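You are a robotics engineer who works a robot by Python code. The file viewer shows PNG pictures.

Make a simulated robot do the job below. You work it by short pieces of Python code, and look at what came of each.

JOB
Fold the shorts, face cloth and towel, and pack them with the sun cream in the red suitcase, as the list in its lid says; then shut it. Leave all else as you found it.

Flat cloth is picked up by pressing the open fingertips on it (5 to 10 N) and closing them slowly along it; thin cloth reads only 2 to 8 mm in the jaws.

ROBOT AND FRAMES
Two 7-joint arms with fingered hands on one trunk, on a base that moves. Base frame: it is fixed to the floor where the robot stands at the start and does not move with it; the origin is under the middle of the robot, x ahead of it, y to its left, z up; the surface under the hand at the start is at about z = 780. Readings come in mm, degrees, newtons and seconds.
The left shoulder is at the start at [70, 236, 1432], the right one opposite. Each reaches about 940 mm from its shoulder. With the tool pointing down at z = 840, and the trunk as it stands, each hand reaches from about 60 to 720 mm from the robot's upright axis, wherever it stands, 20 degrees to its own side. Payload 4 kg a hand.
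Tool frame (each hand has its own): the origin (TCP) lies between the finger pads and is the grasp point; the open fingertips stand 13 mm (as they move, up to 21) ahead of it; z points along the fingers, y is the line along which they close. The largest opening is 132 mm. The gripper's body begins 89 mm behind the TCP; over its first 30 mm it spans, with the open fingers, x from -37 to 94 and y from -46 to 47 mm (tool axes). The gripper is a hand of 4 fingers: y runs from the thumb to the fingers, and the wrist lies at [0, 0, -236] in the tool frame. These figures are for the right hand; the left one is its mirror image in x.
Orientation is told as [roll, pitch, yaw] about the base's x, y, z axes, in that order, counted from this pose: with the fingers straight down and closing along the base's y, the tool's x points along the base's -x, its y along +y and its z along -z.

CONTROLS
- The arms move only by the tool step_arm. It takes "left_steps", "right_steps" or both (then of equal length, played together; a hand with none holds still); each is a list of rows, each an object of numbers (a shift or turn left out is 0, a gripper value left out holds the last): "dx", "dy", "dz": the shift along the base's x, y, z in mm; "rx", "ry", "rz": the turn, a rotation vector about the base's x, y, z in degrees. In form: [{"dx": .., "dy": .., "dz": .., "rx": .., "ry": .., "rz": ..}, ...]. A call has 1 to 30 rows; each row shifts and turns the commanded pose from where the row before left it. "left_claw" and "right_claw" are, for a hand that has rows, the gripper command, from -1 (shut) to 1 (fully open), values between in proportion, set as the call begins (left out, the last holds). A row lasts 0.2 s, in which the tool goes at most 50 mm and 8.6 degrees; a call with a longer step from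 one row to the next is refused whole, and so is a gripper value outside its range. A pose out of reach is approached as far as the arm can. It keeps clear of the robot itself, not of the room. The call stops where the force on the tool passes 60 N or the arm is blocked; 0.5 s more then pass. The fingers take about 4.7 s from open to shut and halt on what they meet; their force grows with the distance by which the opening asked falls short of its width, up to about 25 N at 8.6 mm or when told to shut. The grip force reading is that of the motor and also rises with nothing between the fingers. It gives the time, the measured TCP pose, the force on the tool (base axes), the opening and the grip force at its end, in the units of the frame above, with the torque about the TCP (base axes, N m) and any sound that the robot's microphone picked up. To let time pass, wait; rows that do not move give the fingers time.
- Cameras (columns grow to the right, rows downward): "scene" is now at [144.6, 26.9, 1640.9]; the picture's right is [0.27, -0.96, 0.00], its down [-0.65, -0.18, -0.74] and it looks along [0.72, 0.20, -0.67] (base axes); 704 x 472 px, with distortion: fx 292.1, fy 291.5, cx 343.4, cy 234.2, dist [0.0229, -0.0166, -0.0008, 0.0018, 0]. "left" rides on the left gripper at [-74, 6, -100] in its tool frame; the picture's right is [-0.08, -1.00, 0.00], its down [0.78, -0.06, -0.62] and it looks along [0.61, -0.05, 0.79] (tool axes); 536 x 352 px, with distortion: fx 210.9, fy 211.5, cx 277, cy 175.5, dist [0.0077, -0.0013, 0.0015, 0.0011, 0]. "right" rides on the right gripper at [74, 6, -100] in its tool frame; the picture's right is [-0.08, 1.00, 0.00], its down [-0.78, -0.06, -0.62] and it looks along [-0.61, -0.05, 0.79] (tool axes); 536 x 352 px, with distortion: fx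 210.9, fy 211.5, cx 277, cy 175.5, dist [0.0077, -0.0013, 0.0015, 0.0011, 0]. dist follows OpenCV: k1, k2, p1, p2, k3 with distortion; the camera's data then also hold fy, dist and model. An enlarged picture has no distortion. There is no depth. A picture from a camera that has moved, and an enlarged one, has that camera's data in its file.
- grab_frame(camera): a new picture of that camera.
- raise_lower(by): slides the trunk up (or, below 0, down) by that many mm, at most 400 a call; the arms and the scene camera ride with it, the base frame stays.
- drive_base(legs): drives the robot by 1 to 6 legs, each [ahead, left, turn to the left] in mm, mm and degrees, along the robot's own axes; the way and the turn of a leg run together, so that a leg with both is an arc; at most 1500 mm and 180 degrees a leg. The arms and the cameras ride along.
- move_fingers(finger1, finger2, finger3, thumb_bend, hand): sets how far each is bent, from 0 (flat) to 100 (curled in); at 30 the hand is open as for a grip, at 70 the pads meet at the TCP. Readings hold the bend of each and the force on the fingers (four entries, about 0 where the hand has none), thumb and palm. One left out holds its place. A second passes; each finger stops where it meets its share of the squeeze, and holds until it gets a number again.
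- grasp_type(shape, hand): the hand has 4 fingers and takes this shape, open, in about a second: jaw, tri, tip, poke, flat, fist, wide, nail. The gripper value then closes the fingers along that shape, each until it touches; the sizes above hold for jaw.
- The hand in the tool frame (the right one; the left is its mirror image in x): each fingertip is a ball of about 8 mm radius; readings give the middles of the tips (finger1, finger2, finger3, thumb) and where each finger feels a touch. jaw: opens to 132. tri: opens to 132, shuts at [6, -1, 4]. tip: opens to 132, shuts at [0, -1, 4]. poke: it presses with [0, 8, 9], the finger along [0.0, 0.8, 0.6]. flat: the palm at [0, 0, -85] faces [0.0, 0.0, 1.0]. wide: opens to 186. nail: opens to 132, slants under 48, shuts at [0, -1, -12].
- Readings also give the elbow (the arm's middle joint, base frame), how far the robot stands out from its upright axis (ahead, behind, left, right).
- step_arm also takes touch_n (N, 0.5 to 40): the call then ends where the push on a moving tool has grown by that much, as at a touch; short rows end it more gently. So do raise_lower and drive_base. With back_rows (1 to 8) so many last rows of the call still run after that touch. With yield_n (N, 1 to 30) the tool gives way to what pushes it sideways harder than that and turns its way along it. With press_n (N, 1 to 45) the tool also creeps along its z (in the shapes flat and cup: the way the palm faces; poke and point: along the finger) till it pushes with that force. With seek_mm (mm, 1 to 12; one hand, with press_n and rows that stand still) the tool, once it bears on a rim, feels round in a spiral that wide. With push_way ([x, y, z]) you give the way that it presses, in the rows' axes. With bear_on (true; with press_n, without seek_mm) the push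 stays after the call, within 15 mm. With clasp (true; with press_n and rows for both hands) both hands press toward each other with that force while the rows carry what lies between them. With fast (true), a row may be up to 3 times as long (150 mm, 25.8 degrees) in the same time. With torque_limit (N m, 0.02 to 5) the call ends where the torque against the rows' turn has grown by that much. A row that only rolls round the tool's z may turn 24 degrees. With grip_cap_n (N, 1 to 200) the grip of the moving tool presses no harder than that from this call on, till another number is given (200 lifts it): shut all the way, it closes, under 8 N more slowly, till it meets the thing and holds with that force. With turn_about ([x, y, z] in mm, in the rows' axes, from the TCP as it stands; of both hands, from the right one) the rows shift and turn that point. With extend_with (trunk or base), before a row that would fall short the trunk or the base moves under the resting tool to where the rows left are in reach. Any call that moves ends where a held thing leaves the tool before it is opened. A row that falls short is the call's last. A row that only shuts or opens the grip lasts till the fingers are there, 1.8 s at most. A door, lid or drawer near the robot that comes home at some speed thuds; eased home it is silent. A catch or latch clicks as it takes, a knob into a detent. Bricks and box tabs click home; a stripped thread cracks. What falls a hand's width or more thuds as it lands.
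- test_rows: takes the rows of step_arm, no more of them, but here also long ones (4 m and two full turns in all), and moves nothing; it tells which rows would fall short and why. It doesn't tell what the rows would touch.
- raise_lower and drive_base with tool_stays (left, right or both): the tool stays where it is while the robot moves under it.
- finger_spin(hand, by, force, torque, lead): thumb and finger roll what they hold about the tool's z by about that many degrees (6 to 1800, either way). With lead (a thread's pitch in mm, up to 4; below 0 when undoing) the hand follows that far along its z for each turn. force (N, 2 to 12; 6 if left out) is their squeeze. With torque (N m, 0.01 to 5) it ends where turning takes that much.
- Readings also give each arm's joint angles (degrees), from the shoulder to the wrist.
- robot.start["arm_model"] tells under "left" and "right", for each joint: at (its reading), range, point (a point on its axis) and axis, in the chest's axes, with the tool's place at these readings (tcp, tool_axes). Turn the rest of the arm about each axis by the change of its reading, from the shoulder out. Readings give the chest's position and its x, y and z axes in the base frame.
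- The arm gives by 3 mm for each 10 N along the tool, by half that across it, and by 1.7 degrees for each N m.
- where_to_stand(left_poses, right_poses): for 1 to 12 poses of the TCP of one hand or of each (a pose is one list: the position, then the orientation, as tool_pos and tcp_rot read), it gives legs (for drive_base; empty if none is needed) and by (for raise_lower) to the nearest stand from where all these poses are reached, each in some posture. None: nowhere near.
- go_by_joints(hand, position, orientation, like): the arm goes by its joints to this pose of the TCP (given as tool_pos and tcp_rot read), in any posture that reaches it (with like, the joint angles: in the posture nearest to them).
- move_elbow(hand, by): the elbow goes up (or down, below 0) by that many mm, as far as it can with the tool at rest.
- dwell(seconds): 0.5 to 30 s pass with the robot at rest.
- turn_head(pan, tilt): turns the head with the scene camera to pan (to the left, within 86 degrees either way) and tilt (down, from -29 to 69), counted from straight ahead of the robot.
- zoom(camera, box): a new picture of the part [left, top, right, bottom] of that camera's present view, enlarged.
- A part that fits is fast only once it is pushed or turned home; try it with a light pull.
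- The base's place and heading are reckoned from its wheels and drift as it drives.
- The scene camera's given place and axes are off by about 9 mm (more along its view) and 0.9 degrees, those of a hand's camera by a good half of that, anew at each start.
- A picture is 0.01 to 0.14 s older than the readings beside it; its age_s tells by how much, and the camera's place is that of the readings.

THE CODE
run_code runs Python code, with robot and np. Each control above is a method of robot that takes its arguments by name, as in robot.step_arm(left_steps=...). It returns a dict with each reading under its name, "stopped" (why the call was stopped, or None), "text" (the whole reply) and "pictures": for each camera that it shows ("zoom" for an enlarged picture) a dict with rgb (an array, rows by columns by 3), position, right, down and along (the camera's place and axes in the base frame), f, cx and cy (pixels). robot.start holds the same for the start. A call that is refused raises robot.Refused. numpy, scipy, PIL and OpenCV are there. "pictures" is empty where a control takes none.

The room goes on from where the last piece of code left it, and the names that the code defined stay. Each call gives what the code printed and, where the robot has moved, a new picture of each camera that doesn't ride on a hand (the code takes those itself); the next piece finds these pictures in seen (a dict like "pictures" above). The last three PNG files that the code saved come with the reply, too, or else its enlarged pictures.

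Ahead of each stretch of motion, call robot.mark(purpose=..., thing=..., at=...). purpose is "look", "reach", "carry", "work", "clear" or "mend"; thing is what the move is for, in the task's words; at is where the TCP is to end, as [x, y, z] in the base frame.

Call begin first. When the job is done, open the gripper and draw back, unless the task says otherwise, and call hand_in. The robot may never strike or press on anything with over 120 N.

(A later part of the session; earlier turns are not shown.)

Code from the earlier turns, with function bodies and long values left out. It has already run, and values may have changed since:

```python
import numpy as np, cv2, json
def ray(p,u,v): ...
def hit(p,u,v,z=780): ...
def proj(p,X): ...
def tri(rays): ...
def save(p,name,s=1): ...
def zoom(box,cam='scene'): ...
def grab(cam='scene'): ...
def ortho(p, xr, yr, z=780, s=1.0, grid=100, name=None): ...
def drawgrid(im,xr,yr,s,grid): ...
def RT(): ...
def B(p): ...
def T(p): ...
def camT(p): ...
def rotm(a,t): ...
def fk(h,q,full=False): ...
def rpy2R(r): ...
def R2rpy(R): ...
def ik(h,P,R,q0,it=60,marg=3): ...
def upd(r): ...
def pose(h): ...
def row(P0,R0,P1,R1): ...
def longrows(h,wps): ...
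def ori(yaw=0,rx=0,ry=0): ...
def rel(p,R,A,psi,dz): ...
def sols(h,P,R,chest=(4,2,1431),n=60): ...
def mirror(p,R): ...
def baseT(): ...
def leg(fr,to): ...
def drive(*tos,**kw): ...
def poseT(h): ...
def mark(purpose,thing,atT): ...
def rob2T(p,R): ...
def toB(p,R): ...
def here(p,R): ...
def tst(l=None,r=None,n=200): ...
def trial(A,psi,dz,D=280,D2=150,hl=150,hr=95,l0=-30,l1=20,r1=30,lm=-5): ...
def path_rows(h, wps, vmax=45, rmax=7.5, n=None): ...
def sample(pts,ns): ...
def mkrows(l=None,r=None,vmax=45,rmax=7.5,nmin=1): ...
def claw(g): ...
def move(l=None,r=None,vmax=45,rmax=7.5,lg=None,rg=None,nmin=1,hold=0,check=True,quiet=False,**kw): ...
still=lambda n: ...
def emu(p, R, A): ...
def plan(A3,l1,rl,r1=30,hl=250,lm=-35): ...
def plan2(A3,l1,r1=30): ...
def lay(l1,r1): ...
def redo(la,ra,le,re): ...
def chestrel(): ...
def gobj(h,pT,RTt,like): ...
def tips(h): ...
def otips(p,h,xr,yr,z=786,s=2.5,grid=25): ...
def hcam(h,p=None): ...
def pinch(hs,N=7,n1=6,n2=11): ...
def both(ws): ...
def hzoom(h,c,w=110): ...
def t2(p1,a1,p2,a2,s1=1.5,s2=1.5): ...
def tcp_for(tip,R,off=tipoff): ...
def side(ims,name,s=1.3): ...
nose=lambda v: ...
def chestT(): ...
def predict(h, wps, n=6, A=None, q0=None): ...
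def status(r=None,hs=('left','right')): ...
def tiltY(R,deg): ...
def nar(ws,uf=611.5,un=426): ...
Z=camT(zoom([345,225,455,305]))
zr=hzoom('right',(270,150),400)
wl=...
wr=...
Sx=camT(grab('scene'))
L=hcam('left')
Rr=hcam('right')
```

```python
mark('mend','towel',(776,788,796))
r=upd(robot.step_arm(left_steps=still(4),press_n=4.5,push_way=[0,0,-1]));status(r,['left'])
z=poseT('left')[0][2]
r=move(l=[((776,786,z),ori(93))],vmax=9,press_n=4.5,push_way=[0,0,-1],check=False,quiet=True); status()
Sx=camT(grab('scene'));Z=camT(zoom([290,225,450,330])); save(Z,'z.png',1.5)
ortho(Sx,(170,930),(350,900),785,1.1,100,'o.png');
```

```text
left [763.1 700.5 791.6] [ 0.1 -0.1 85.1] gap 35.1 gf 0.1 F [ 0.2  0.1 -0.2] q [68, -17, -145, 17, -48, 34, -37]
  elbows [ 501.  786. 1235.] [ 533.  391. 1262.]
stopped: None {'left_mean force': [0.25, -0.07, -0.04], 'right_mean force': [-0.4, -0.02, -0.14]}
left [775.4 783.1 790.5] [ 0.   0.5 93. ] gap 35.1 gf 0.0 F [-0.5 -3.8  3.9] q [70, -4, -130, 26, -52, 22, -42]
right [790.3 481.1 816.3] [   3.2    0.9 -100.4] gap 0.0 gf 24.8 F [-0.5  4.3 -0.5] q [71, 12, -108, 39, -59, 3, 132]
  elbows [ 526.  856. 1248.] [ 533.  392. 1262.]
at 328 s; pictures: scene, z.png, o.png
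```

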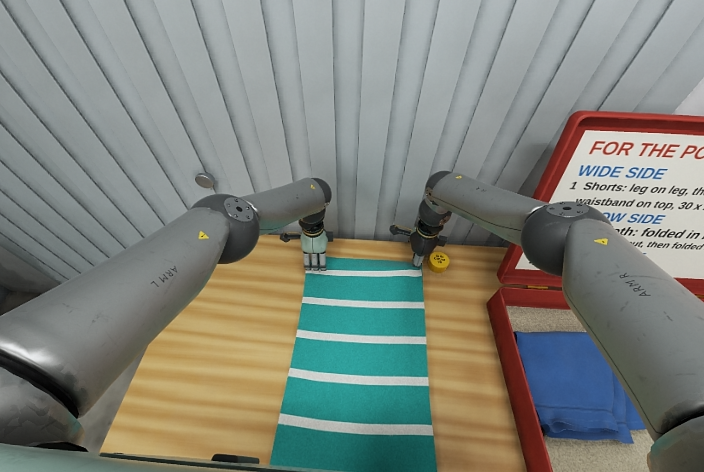

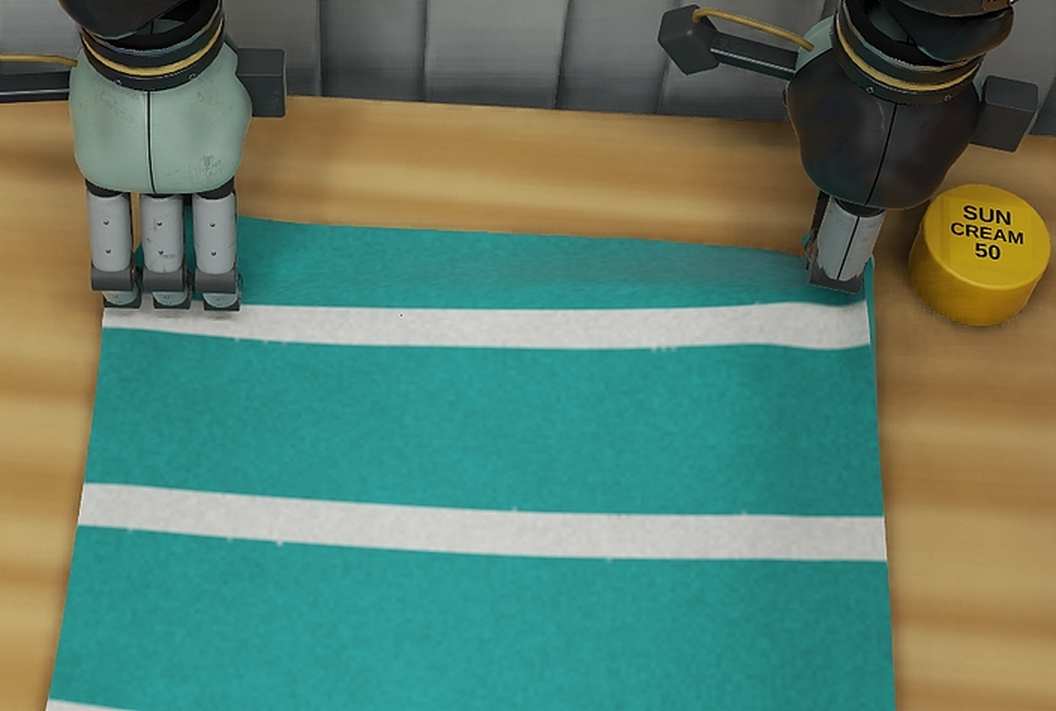

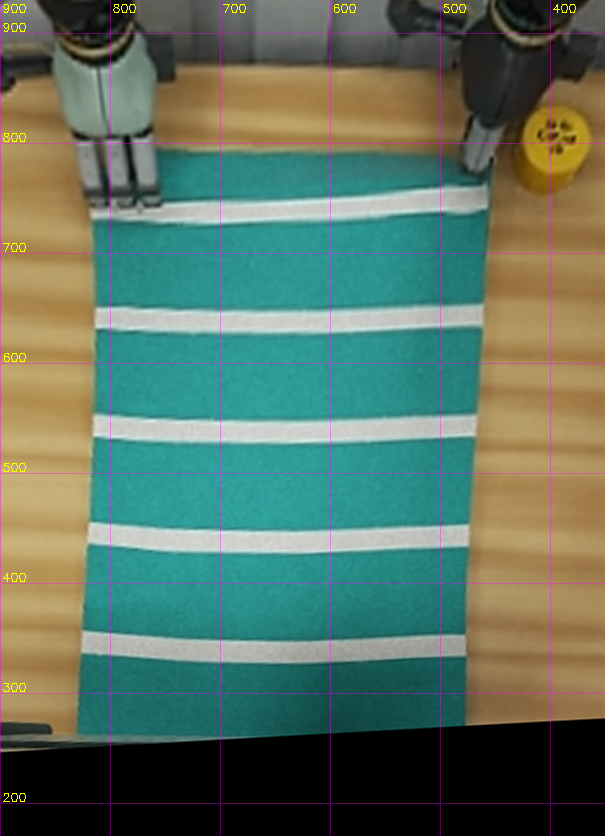

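```python
mark('clear','towel',(790,478,880))
move(r=[((794,480,814),ori(-100,0,-3))],nmin=6,rg=36)
zr=hzoom('right',(290,170),260); save(zr,'h0.png',1)
move(l=[((775,783,830),ori(93)),((765,783,880),ori(92))],r=[((794,478,845),ori(-100,0,-3)),((784,480,890),ori(-95,0,-2))],vmax=25)
Z=camT(zoom([290,225,450,330])); save(Z,'z.png',1.5)
zr=hzoom('right',(270,130),360); save(zr,'h.png',1)
```

```text
right [793.4 477.9 814. ] [  2.7   0.1 -99.5] gap 37.8 gf 0.0 F [-0.2  0.  -0.2] q [71, 9, -109, 34, -59, 5, 129]
  elbows [ 526.  857. 1248.] [ 532.  405. 1259.]
left [765.2 783.4 877.4] [-0.2 -0.4 91.9] gap 35.5 gf 0.0 F [ 0.   0.1 -0.1] q [83, 8, -120, 55, -60, 10, -37]
right [783.  479.5 890.5] [  2.1   0.3 -95.2] gap 37.8 gf 0.0 F [-0.3 -0.1 -0.3] q [78, 19, -103, 55, -68, -1, 132]
  elbows [ 551.  927. 1324.] [ 538.  347. 1307.]
at 332 s; pictures: scene, h0.png, z.png, h.png
```

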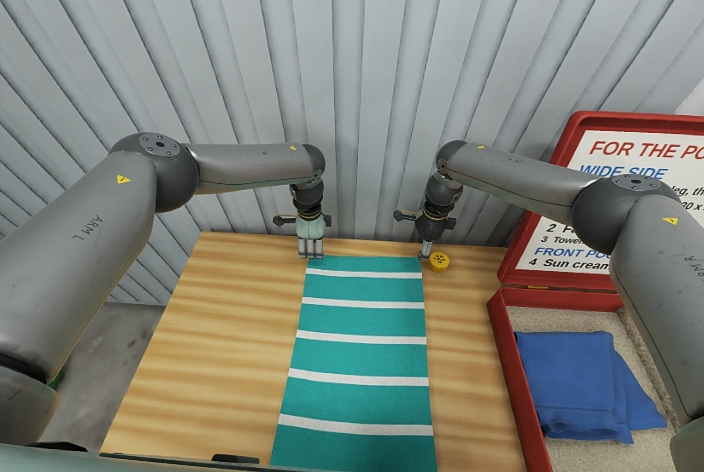

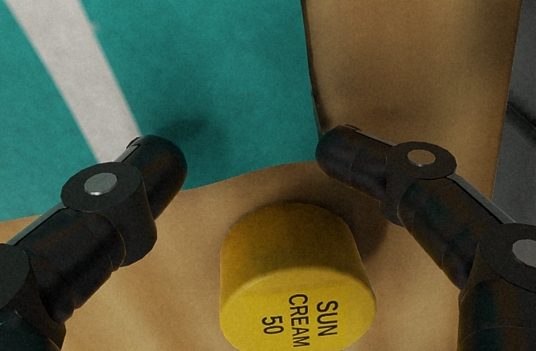

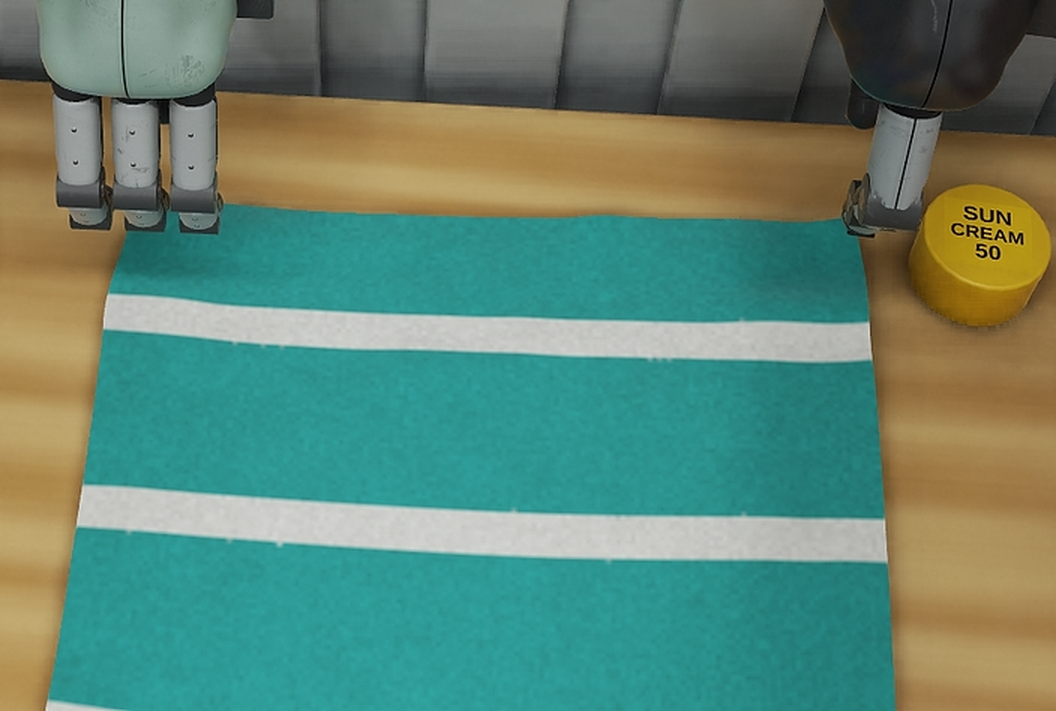

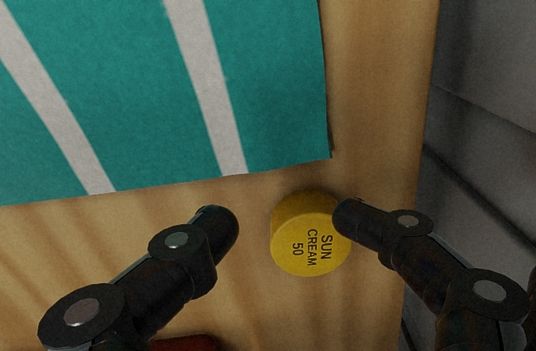

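```python
mark('reach','towel',(528,503,797))
r=upd(robot.grasp_type(shape='jaw',hand='right'))
wl=[((660,783,905),ori(90)),((528,783,900),ori(90))]
wr=[((660,495,915),ori(0)),((528,503,900),ori(90))]
move(l=wl,r=wr,vmax=40,rmax=8.4,lg=32,rg=32)
Sx=camT(grab('scene'));L=hcam('left');Rr=hcam('right')
side([ortho(p,(200,850),(400,900),785,1.25,50) for p in (Sx,L,Rr)],'o.png',1)
```

```text
left [528.7 782.1 899.2] [-0.2  0.1 90.2] gap 30.8 gf 0.2 F [-0.  -0.2 -0.1] q [84, 27, -116, 114, -65, -17, -5]
right [528.7 502.4 898.8] [ 0.3 -0.1 90. ] gap 30.8 gf 0.0 F [ 0.1 -0.2 -0.1] q [89, 34, -124, 117, -59, -16, -10]
  elbows [ 527. 1038. 1335.] [ 511.  261. 1361.]
at 339 s; pictures: scene, o.png
```

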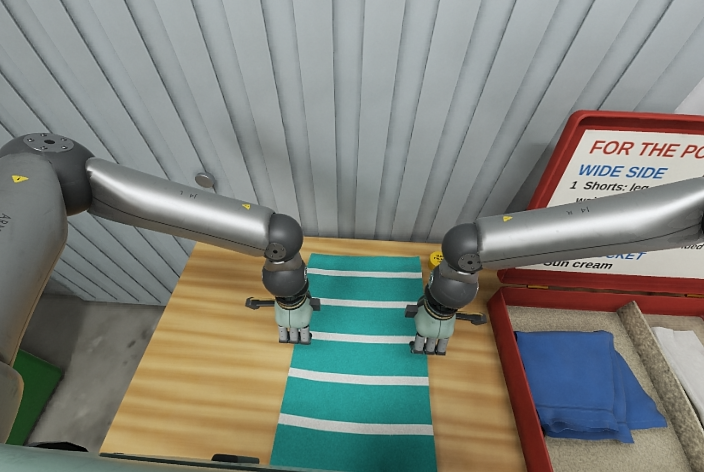

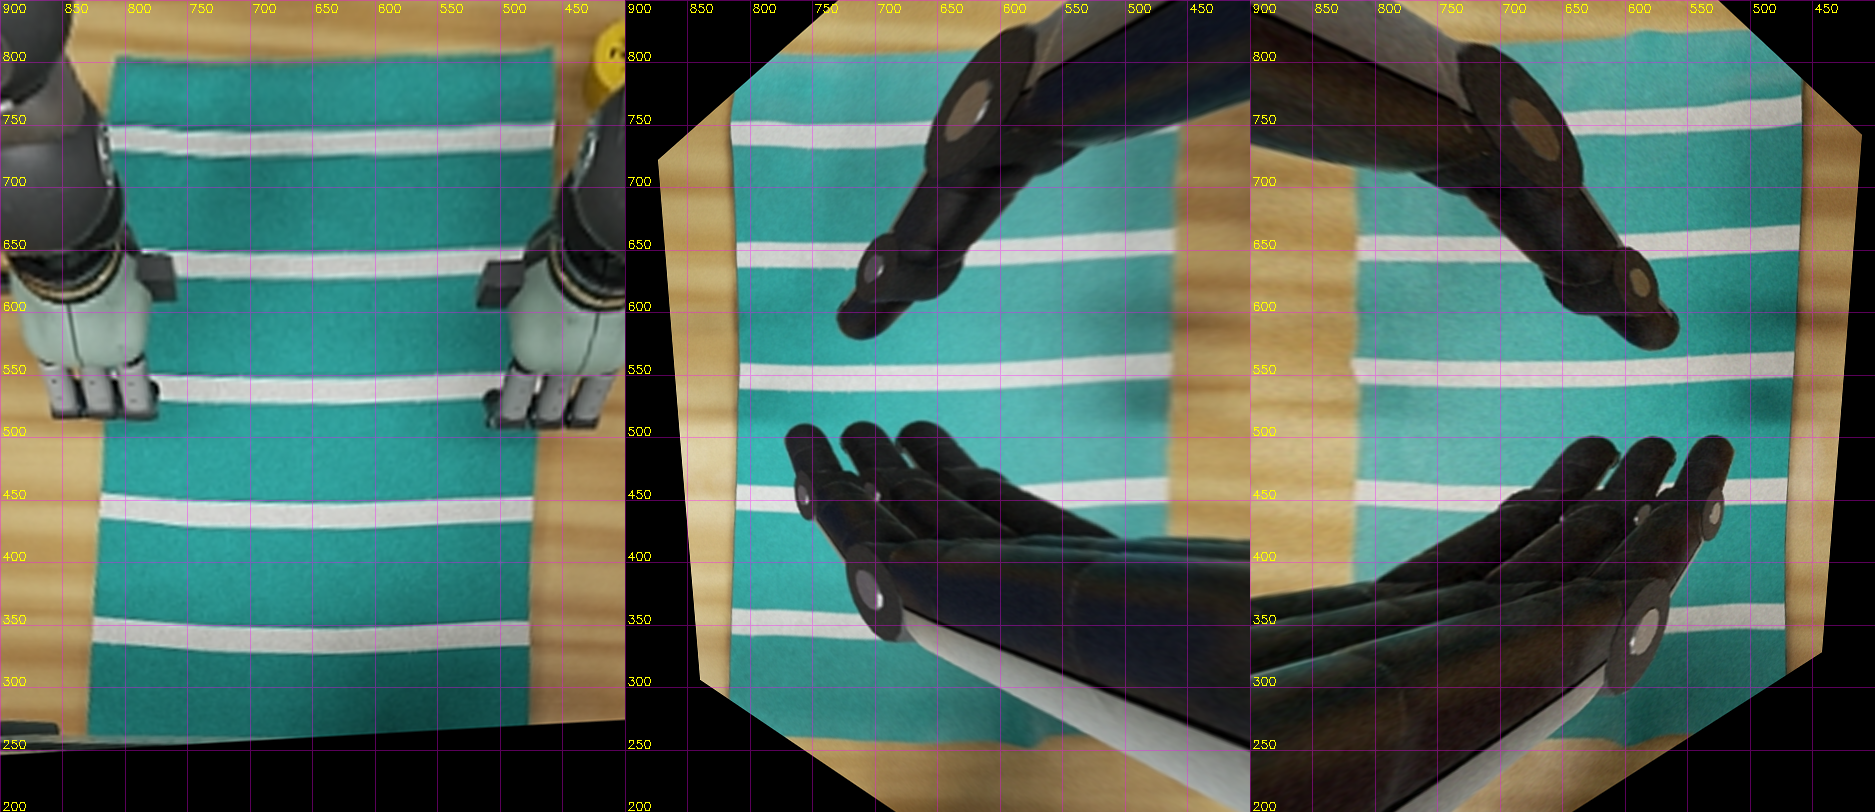

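```python
th=50; d=np.array([-np.cos(np.radians(th)),-np.sin(np.radians(th)),0]); e=np.array([-np.sin(np.radians(th)),np.cos(np.radians(th)),0])
M0=np.array([680,790,0.]); hw=140
def pair(M,z,ang,hw=140,dzr=3):
    e=np.array([-np.sin(np.radians(ang)),np.cos(np.radians(ang)),0])
    R=tiltY(ori(90+ang),2)
    return (np.array([M[0],M[1],z])+hw*e,R),(np.array([M[0],M[1],z+dzr])-hw*e,R)
Mp=np.array([538.2,637,0])
lift=[pair(Mp,830,2),pair(Mp,950,2),pair(Mp,1075,2)]
turn=[pair(Mp+(M0-Mp)*0.5,1090,26),pair(M0,1075,th)]
lay=[pair(M0+s*d,z,th) for s,z in ((30,1048),(65,1018),(120,960),(190,890),(255,832),(292,806),(296,800))]
allw=lift+turn+lay
print(tst([toB(*w[0]) for w in allw],[toB(*w[1]) for w in allw],200))
for i,h in enumerate(('left','right')):
  for x in predict(h,[w[i] for w in allw]): print(h,np.round(x[0]),np.round(x[1]),round(x[2],1))
```

```text
['every row is in reach']
left [ 525. 1018. 1291.] [  77.   24. -119.  102.  -58.  -17.  -12.] 0.2
left [ 529. 1040. 1365.] [  89.   28. -112.  117.  -70.   -9.   -1.] 0.0
left [ 517. 1054. 1442.] [ 102.   31. -103.  125.  -78.    7.    6.] 0.0
left [ 479. 1114. 1444.] [ 104.   43. -103.  127.  -80.    8.   20.] 0.2
left [ 458. 1141. 1430.] [ 102.   48. -104.  122.  -80.    6.   33.] 0.2
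left [ 472. 1128. 1416.] [  99.   46. -105.  125.  -78.    2.   38.] 0.1
left [ 489. 1108. 1398.] [  95.   41. -107.  127.  -76.   -3.   44.] 0.1
left [ 516. 1065. 1356.] [  87.   33. -110.  126.  -72.  -13.   51.] 0.3
left [ 532. 1000. 1295.] [  77.   21. -114.  120.  -69.  -23.   57.] 0.0
left [ 526.  938. 1241.] [  68.   11. -117.  112.  -66.  -30.   59.] 0.3
left [ 516.  904. 1216.] [  64.    5. -119.  106.  -65.  -32.   60.] 0.1
left [ 513.  900. 1212.] [  63.    4. -119.  105.  -64.  -33.   59.] 0.0
right [ 517.  278. 1321.] [  82.   30. -127.  104.  -52.  -14.  -21.] 0.2
right [ 508.  252. 1397.] [  96.   35. -121.  119.  -63.   -7.  -12.] 0.0
right [ 483.  235. 1473.] [ 111.   39. -114.  127.  -73.    9.   -6.] 0.0
right [ 534.  358. 1486.] [ 110.   17. -115.   94.  -71.   19.  -40.] 0.0
right [ 527.  566. 1427.] [ 102.  -19. -137.   36.  -67.   48.  -80.] 0.1
right [ 543.  516. 1434.] [ 102.  -10. -128.   51.  -67.   34.  -77.] 0.3
right [ 552.  470. 1431.] [ 101.   -2. -124.   63.  -65.   26.  -73.] 0.2
right [ 557.  418. 1408.] [  97.    6. -125.   76.  -61.   16.  -69.] 0.3
right [ 552.  368. 1374.] [  92.   14. -128.   85.  -55.    6.  -68.] 0.0
right [ 541.  329. 1343.] [  87.   21. -132.   90.  -49.   -2.  -71.] 0.2
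right [ 532.  308. 1330.] [  85.   24. -135.   92.  -45.   -6.  -73.] 0.1
right [ 531.  307. 1326.] [  84.   24. -135.   92.  -44.   -6.  -73.] 0.0
at 339 s; pictures: scene
```

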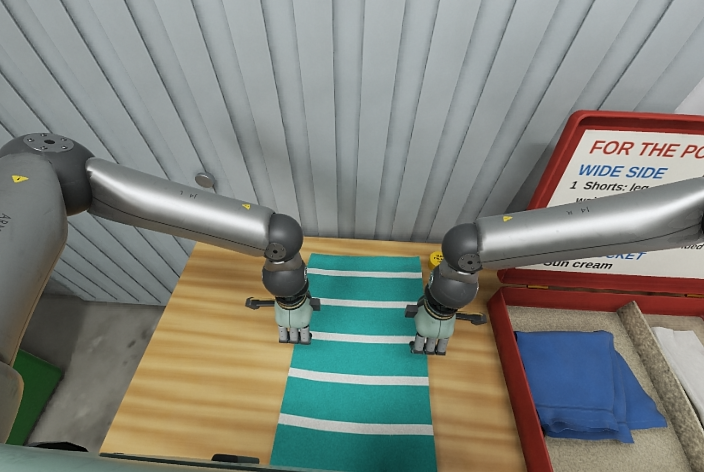

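```python
R92=tiltY(ori(92),2)
mark('reach','towel',(543,497,798))
move(l=[((533.5,777,830),R92),((533.5,777,799),R92)],r=[((543,497,830),R92),((543,497,802),R92)],vmax=30)
pinch(['left','right'],7,5,9)
zl=hzoom('left',(277,150),260); zr=hzoom('right',(277,150),260); side([zl['rgb'],zr['rgb']],'h.png',1.4)
```

```text
left [533.  777.4 798.7] [ 2.1  0.2 92. ] gap 30.8 gf 0.0 F [ 0.4  0.2 -0.2] q [73, 23, -121, 98, -55, -18, -15]
right [543.7 496.9 801.6] [ 1.8  0.  91.8] gap 30.8 gf 0.0 F [-0.5  0.1  0. ] q [76, 30, -124, 100, -51, -17, -25]
  elbows [ 520. 1013. 1273.] [ 509.  279. 1293.]
left [532.9 777.3 795.5] [ 1.9  0.3 92. ] gap 32.8 gf 0.0 F [0.3 1.2 6.6] q [73, 23, -121, 97, -55, -18, -15]
right [544.  497.7 796.5] [ 1.6  0.  91.9] gap 33.9 gf 6.3 F [-0.6 -0.4  6.5] q [76, 30, -124, 99, -51, -17, -25]
  elbows [ 520. 1012. 1271.] [ 508.  282. 1289.]
stopped: None {'left_mean force': [0.03, 0.86, 4.41], 'right_mean force': [-0.25, -0.18, 3.41]}
left [533.9 776.9 795.9] [ 1.9  0.4 92. ] gap 0.0 gf 25.1 F [ 1.7 -0.3  6.9] q [73, 23, -121, 97, -55, -18, -16]
right [543.7 497.  794.9] [ 1.7  0.  91.9] gap 7.8 gf 25.0 F [0.6 0.1 6.8] q [76, 30, -124, 99, -51, -17, -26]
  elbows [ 520. 1012. 1271.] [ 508.  281. 1288.]
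stopped: None {'left_mean force': [1.68, 0.01, 6.43], 'right_mean force': [0.57, 0.16, 6.78]}
left [[-23.0, -8.2, -1.3], [-0.2, 8.5, 5.7], [23.2, -3.0, 2.7], [0.0, -10.1, 2.9]]
right [[22.6, 3.6, 1.1], [0.3, 13.1, 4.9], [-23.1, 3.8, 2.1], [0.6, -4.4, -1.3]]
at 346 s; pictures: scene, h.png
```

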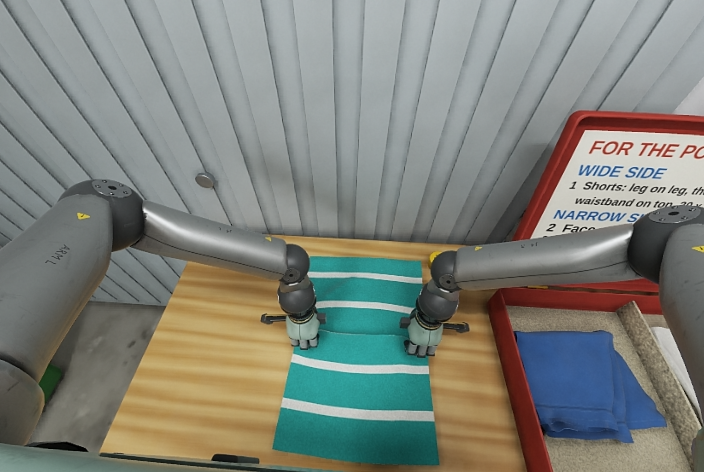

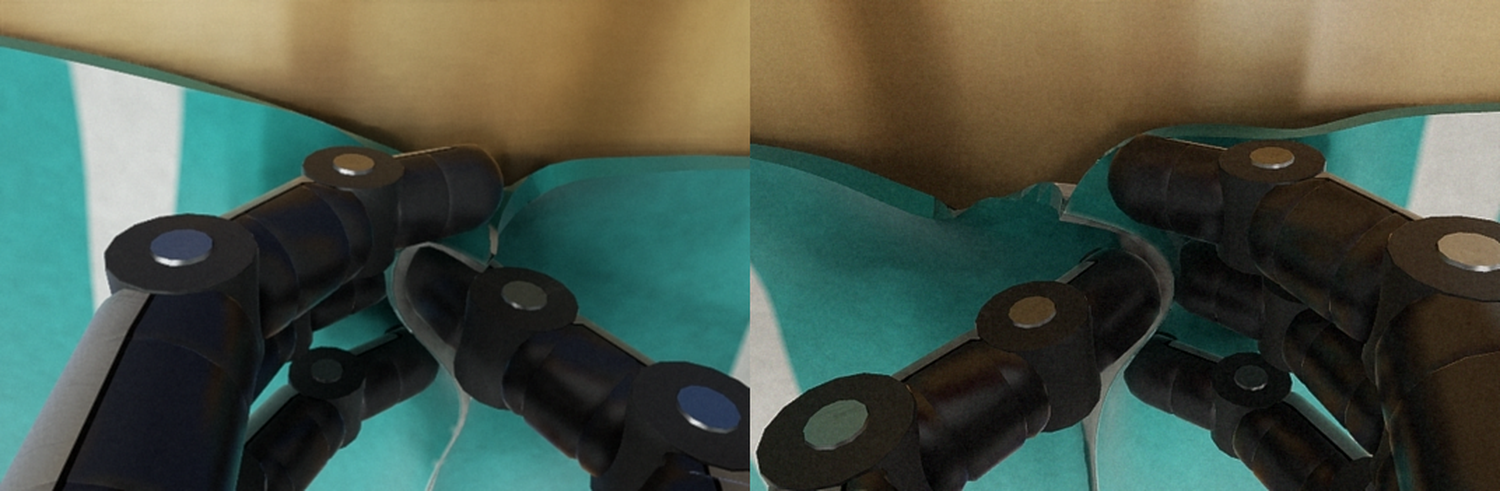

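```python
M0=np.array([665,790,0.])
lift=[pair(Mp,815,2,dzr=0),pair(Mp,950,2,dzr=0),pair(Mp,1078,2,dzr=0)]
mark('work','towel',pair(M0,1075,th)[1][0])
move(l=[w[0] for w in lift],r=[w[1] for w in lift],vmax=28)
Z=camT(zoom([260,250,460,385])); save(Z,'z.png',1.4)
L=hcam('left'); Rr=hcam('right'); side([L['rgb'],Rr['rgb']],'h.png',1.5)
```

```text
left [ 532.7  776.9 1074.9] [ 2.1 -0.1 91.9] gap 0.0 gf 25.3 F [ 0.2 -0.6 -0.6] q [110, 29, -112, 127, -70, 9, 8]
right [ 543.1  496.7 1074.5] [ 2.2 -0.1 92.2] gap 2.0 gf 24.5 F [-0.2  0.6 -0.7] q [112, 39, -115, 128, -71, 8, -6]
  elbows [ 512. 1045. 1480.] [ 480.  236. 1478.]
at 349 s; pictures: scene, z.png, h.png
```

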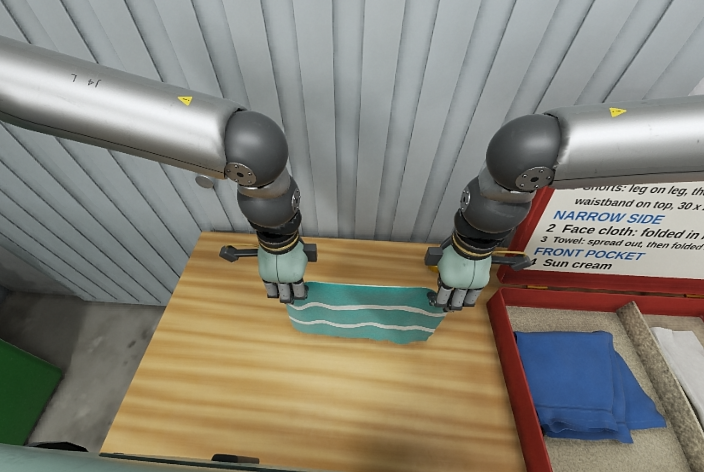

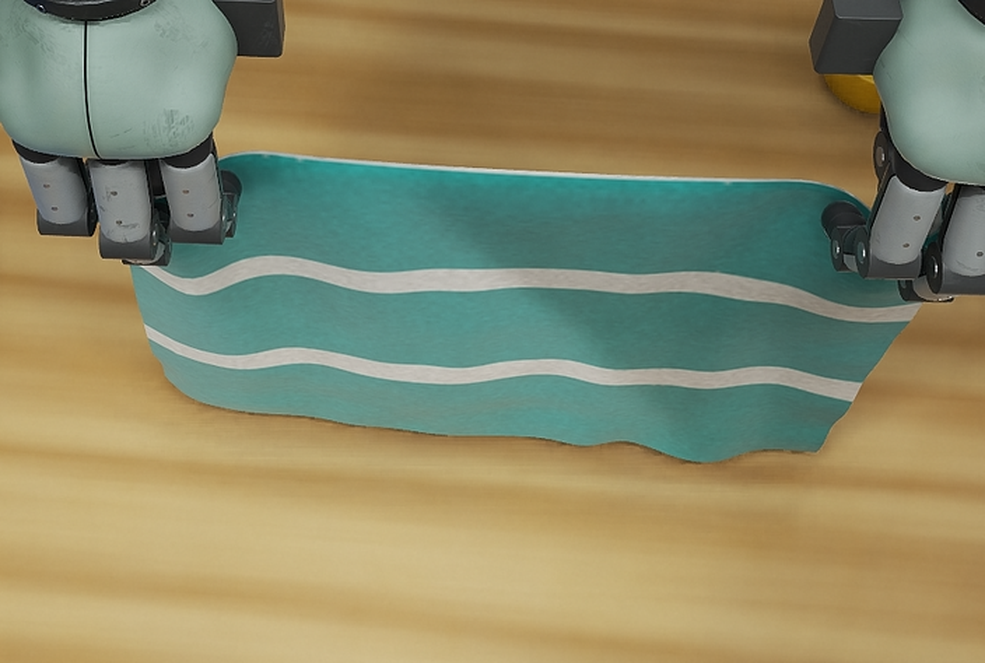

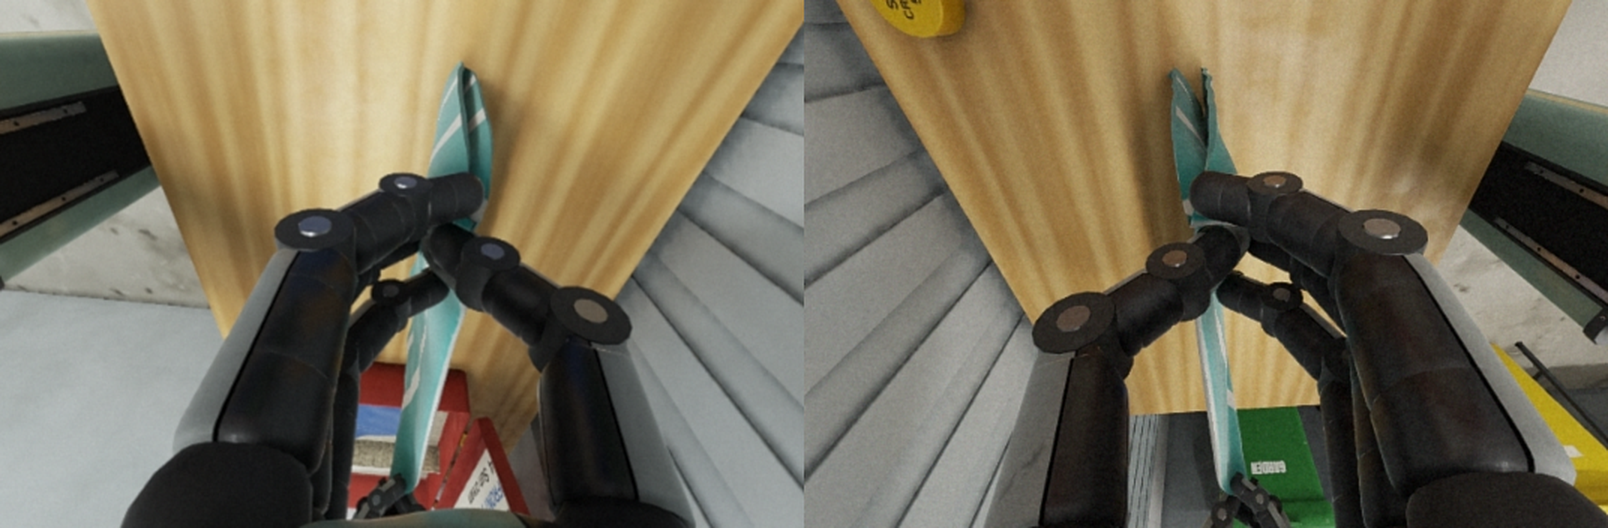

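```python
hw=141.5
P2=lambda M,z,a: pair(M,z,a,hw,0)
turn=[P2(Mp+(M0-Mp)*0.15,1095,9),P2(Mp+(M0-Mp)*0.5,1098,26),P2(Mp+(M0-Mp)*0.85,1095,43),P2(M0,1085,th)]
move(l=[w[0] for w in turn],r=[w[1] for w in turn],vmax=24,rmax=4,hold=2)
lay=[P2(M0+s*d,z,th) for s,z in ((14,1068),(42,1044),(75,1016),(130,958),(198,888),(258,832),(292,808),(296,802))]
mark('work','towel',lay[-1][1][0])
move(l=[w[0] for w in lay],r=[w[1] for w in lay],vmax=22,hold=1)
Sx=camT(grab('scene')); ortho(Sx,(270,900),(370,1000),785,1.3,100,'o.png')
L=hcam('left'); Rr=hcam('right'); side([L['rgb'],Rr['rgb']],'h.png',1.5)
```

```text
left [ 555.8  882.2 1084.7] [  2.1  -0.3 139.9] gap 0.0 gf 24.7 F [ 1.7 -1.  -0.6] q [115, 47, -118, 128, -71, 10, 38]
right [ 773.7  700.9 1085.2] [2.000e+00 1.000e-01 1.399e+02] gap 1.6 gf 24.7 F [-1.2  1.2 -0.8] q [106, -14, -130, 48, -68, 40, -76]
  elbows [ 448. 1137. 1480.] [ 532.  540. 1454.]
stopped: None {'left_mean force': [1.62, -0.78, -0.72], 'right_mean force': [-1.49, 0.88, -0.7]}
left [366.9 653.2 802.6] [ 2.000e+00 -1.000e-01  1.403e+02] gap 0.0 gf 25.1 F [ 0.5 -0.8  0.7] q [69, -1, -127, 108, -59, -30, 67]
right [582.1 470.7 802.3] [  2.    0.  139.9] gap 1.6 gf 24.9 F [-0.6  0.2  1. ] q [77, 31, -124, 94, -52, -13, -78]
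  elbows [ 524.  870. 1240.] [ 508.  278. 1298.]
at 360 s; pictures: scene, o.png, h.png
```

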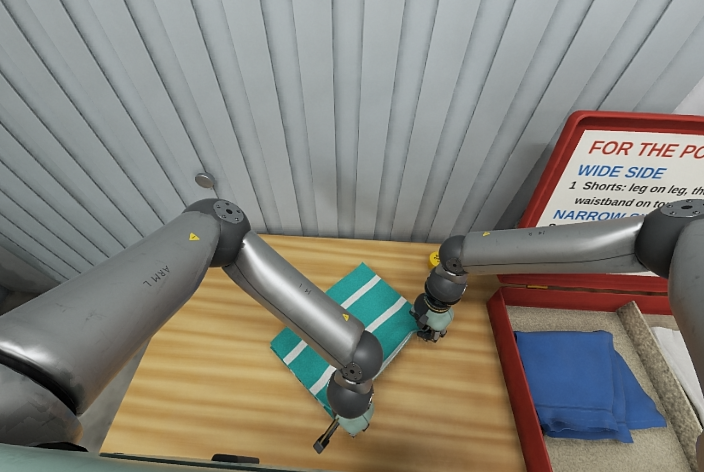

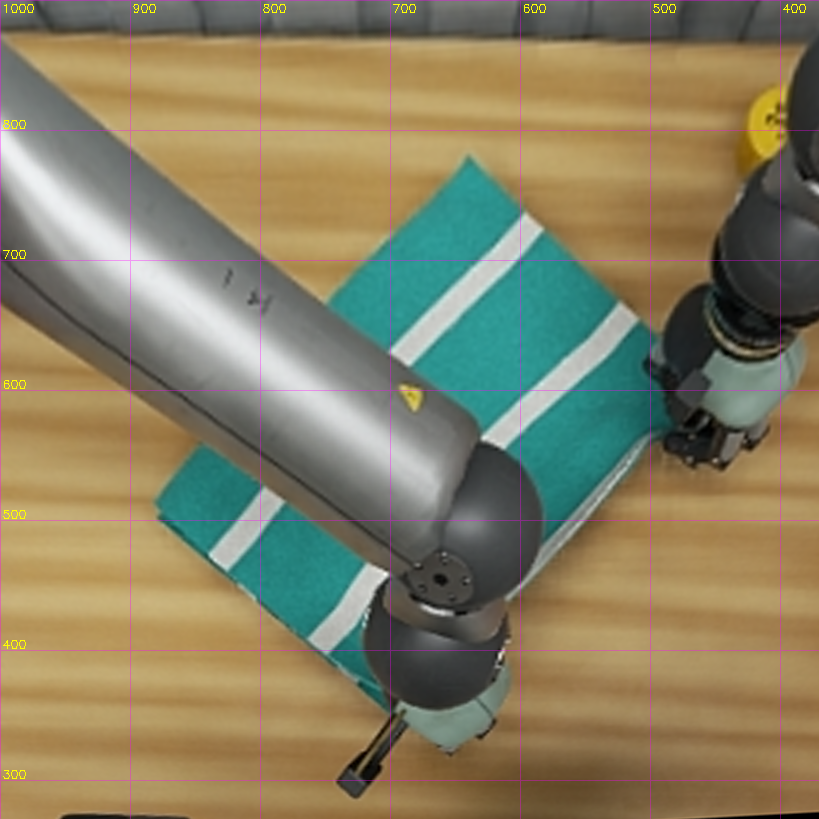

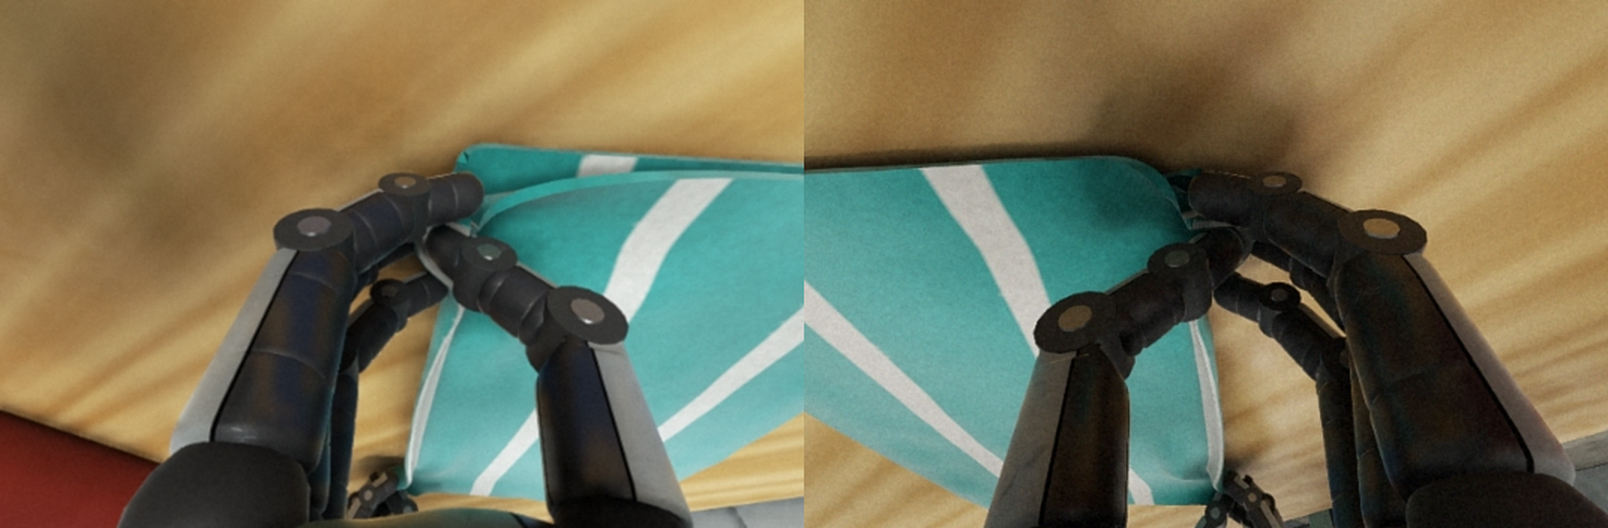

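```python
mark('clear','towel',P2(M0+310*d,860,th)[1][0])
a=pair(M0+309*d,807,th,141,0)
move(l=[a[0]],r=[a[1]],nmin=6,lg=34,rg=34)
b=pair(M0+311*d,860,th,141,0)
C0=M0+296*d
R50=tiltY(ori(50),2)
pl=C0-232*d; pr=C0-40*d
mark('reach','towel',(pr[0],pr[1],800))
wl=[b[0],((470,735,900),ori(100)),((pl[0],pl[1],900),R50)]
wr=[b[1],((560,505,900),ori(100)),((pr[0],pr[1],900),R50)]
move(l=wl,r=wr,vmax=35,rmax=8)
Sx=camT(grab('scene'));L=hcam('left');Rr=hcam('right')
side([ortho(p,(290,820),(420,920),788,1.25,50) for p in (Sx,L,Rr)],'o.png',1)
```

```text
left [358.5 643.9 806.2] [  1.9  -0.2 139.8] gap 33.9 gf 0.1 F [ 0.1 -0.  -0.4] q [68, -3, -126, 108, -60, -30, 69]
right [574.4 462.5 806.9] [  2.    0.  139.9] gap 35.5 gf 0.1 F [-0.4 -0.2 -0.1] q [78, 33, -124, 96, -52, -14, -78]
  elbows [ 522.  860. 1237.] [ 504.  267. 1302.]
left [623.9 742.  900.3] [ 2.1  0.5 49.8] gap 33.9 gf 0.1 F [ 0.4 -0.1 -0.1] q [92, 13, -126, 93, -56, 2, -51]
right [499.6 594.4 900.5] [ 1.9 -0.1 50. ] gap 35.5 gf 0.1 F [ 0.   0.2 -0.1] q [79, 23, -111, 115, -70, -19, 40]
  elbows [ 553.  954. 1379.] [ 531.  322. 1308.]
at 366 s; pictures: scene, o.png
```

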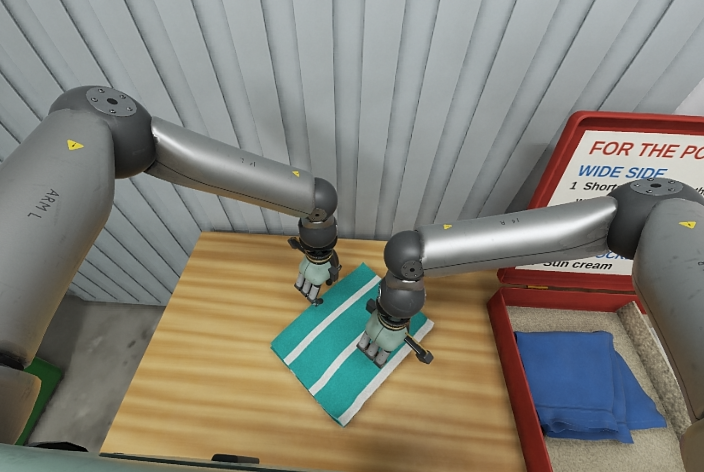

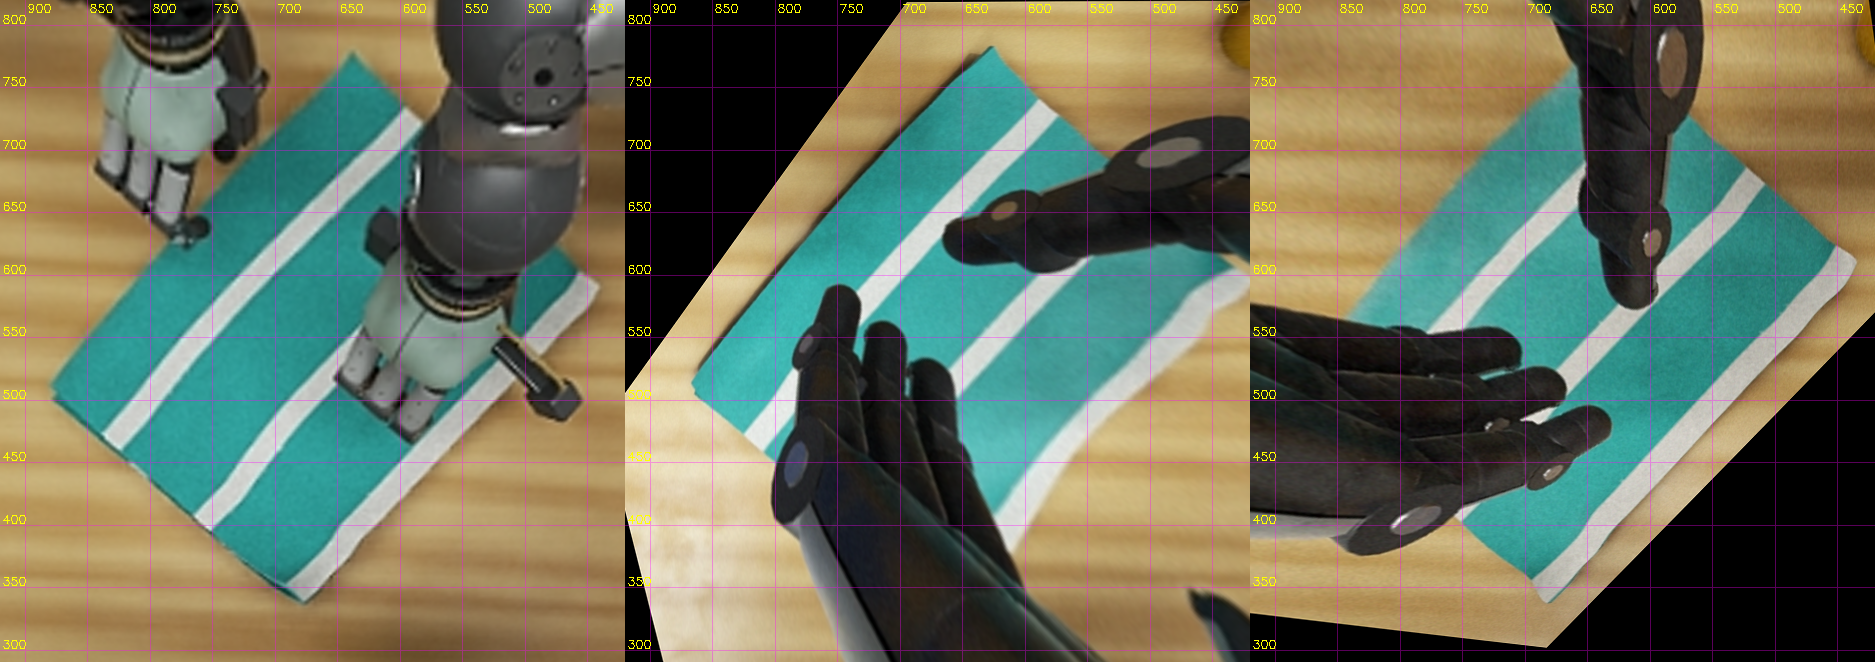

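```python
zl0=hzoom('left',(277,70),300)
R48=tiltY(ori(48),2)
mark('reach','towel',(499,585,800))
move(l=[((622,720,840),R48),((622,720,802),R48)],r=[((499,585,840),R48),((499,585,804),R48)],vmax=28,lg=40,rg=40)
pinch(['left','right'],8,4,10)
zl=hzoom('left',(277,150),260); zr=hzoom('right',(277,150),260); side([zl['rgb'],zr['rgb']],'h.png',1.4); save(zl0,'z.png',1.4)
```

```text
Traceback (most recent call last):
  File "code135", line 1, in <module>
    zl0=hzoom('left',(277,70),300)
  File "code58", line 3, in hzoom
    return hcam(h,zoom([c[0]-w/2,c[1]-w/3,c[0]+w/2,c[1]+w/3],h))
                  ~~~~^^^^^^^^^^^^^^^^^^^^^^^^^^^^^^^^^^^^^^^^^
  File "code2", line 32, in zoom
    return robot.zoom(camera=cam,box=[float(b) for b in box])['pictures']['zoom']
           ~~~~~~~~~~^^^^^^^^^^^^^^^^^^^^^^^^^^^^^^^^^^^^^^^^
Refused: -30.0 is not a number from 0 to 352
at 366 s; pictures: none, as the robot has not moved
```

```python
zl0=hzoom('left',(277,105),300)
R48=tiltY(ori(48),2)
mark('reach','towel',(499,585,800))
move(l=[((622,720,840),R48),((622,720,802),R48)],r=[((499,585,840),R48),((499,585,804),R48)],vmax=28,lg=40,rg=40)
pinch(['left','right'],8,4,10)
zl=hzoom('left',(277,150),260); zr=hzoom('right',(277,150),260); side([zl['rgb'],zr['rgb']],'h.png',1.4); save(zl0,'z.png',1.4)
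```

```text
left [621.6 719.4 802.2] [ 2.3 -0.3 48.4] gap 39.4 gf 0.0 F [ 0.4 -0.1 -0.2] q [77, 7, -124, 76, -55, -4, -60]
right [499.5 584.9 803.7] [ 2.1  0.2 48.3] gap 40.2 gf 0.0 F [-0.4 -0.1  0.1] q [69, 22, -116, 102, -59, -24, 29]
  elbows [ 544.  918. 1289.] [ 513.  327. 1251.]
left [621.9 719.8 797.3] [ 2.1 -0.4 48.4] gap 40.6 gf 0.1 F [0.4 0.6 6.7] q [77, 6, -124, 75, -54, -4, -60]
right [499.5 585.3 800.1] [ 1.9  0.  48.3] gap 40.2 gf 0.0 F [-0.8 -0.3  7.3] q [68, 22, -116, 101, -59, -24, 28]
  elbows [ 542.  916. 1286.] [ 512.  328. 1249.]
stopped: None {'left_mean force': [0.35, 0.39, 4.46], 'right_mean force': [-0.42, -0.22, 4.64]}
left [621.7 719.2 798.3] [ 1.9 -0.1 48.3] gap 8.2 gf 25.1 F [-0.3 -0.8  6.9] q [77, 7, -124, 76, -54, -4, -60]
right [499.5 586.2 800. ] [ 2.   0.  48.3] gap 3.5 gf 25.1 F [-0.9  0.9  7.8] q [68, 22, -116, 101, -59, -24, 28]
  elbows [ 543.  919. 1286.] [ 513.  329. 1248.]
stopped: None {'left_mean force': [-0.15, -0.78, 7.64], 'right_mean force': [-1.16, 0.96, 7.43]}
left [[-22.9, 1.0, 4.0], [-0.2, 9.4, 6.4], [22.5, 1.6, 4.4], [0.1, -15.0, 0.5]]
right [[22.5, 0.4, 3.3], [-0.3, 7.0, 5.1], [-23.3, 2.6, 4.6], [0.6, -14.9, 2.6]]
at 373 s; pictures: scene, h.png, z.png
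```

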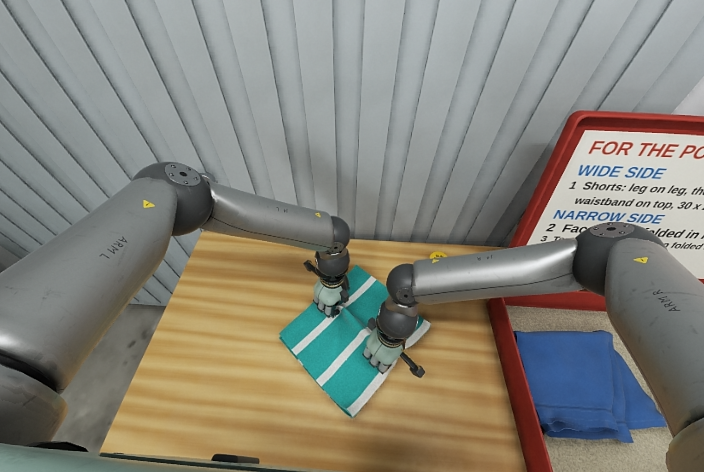

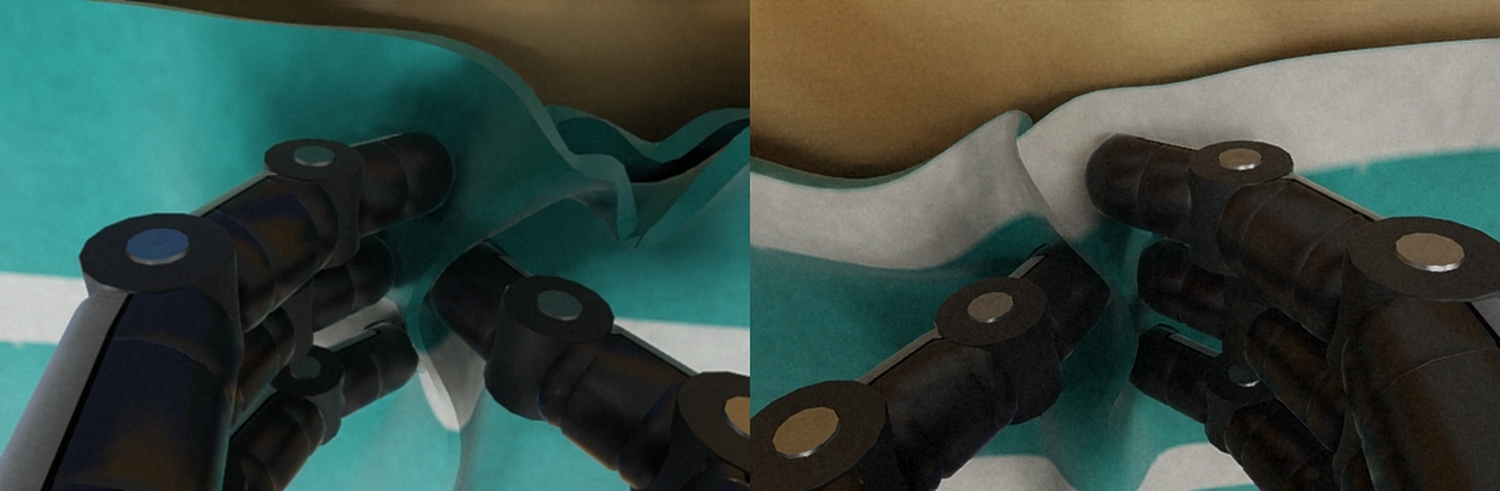

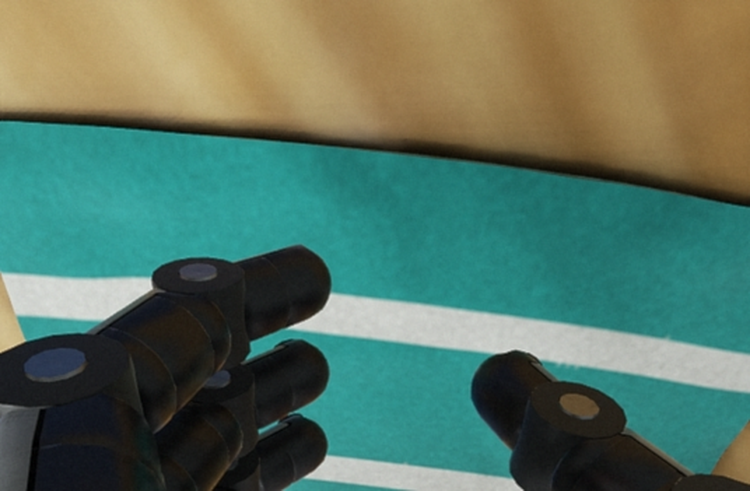

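```python
mark('work','towel',(499,585,1000))
move(l=[((622,720,815),R48),((622.5,720.5,900),R48),((622.5,720.5,1000),R48)],r=[((499,585,815),R48),((498.5,584.5,900),R48),((498.5,584.5,1000),R48)],vmax=24)
Z=camT(zoom([270,260,440,375])); save(Z,'z.png',1.4)
zl=hzoom('left',(277,120),340); zr=hzoom('right',(277,120),340); side([zl['rgb'],zr['rgb']],'h.png',1.4)
```

```text
left [621.9 720.8 997.2] [ 2.1 -0.2 47.8] gap 7.4 gf 25.5 F [-1.1 -1.9 -1. ] q [97, 15, -112, 99, -71, 4, -49]
right [498.3 583.1 997. ] [ 2.   0.  47.8] gap 2.7 gf 25.2 F [ 1.2  2.4 -0.4] q [94, 26, -110, 127, -72, -6, 52]
  elbows [ 549.  967. 1412.] [ 534.  310. 1397.]
at 376 s; pictures: scene, z.png, h.png
```

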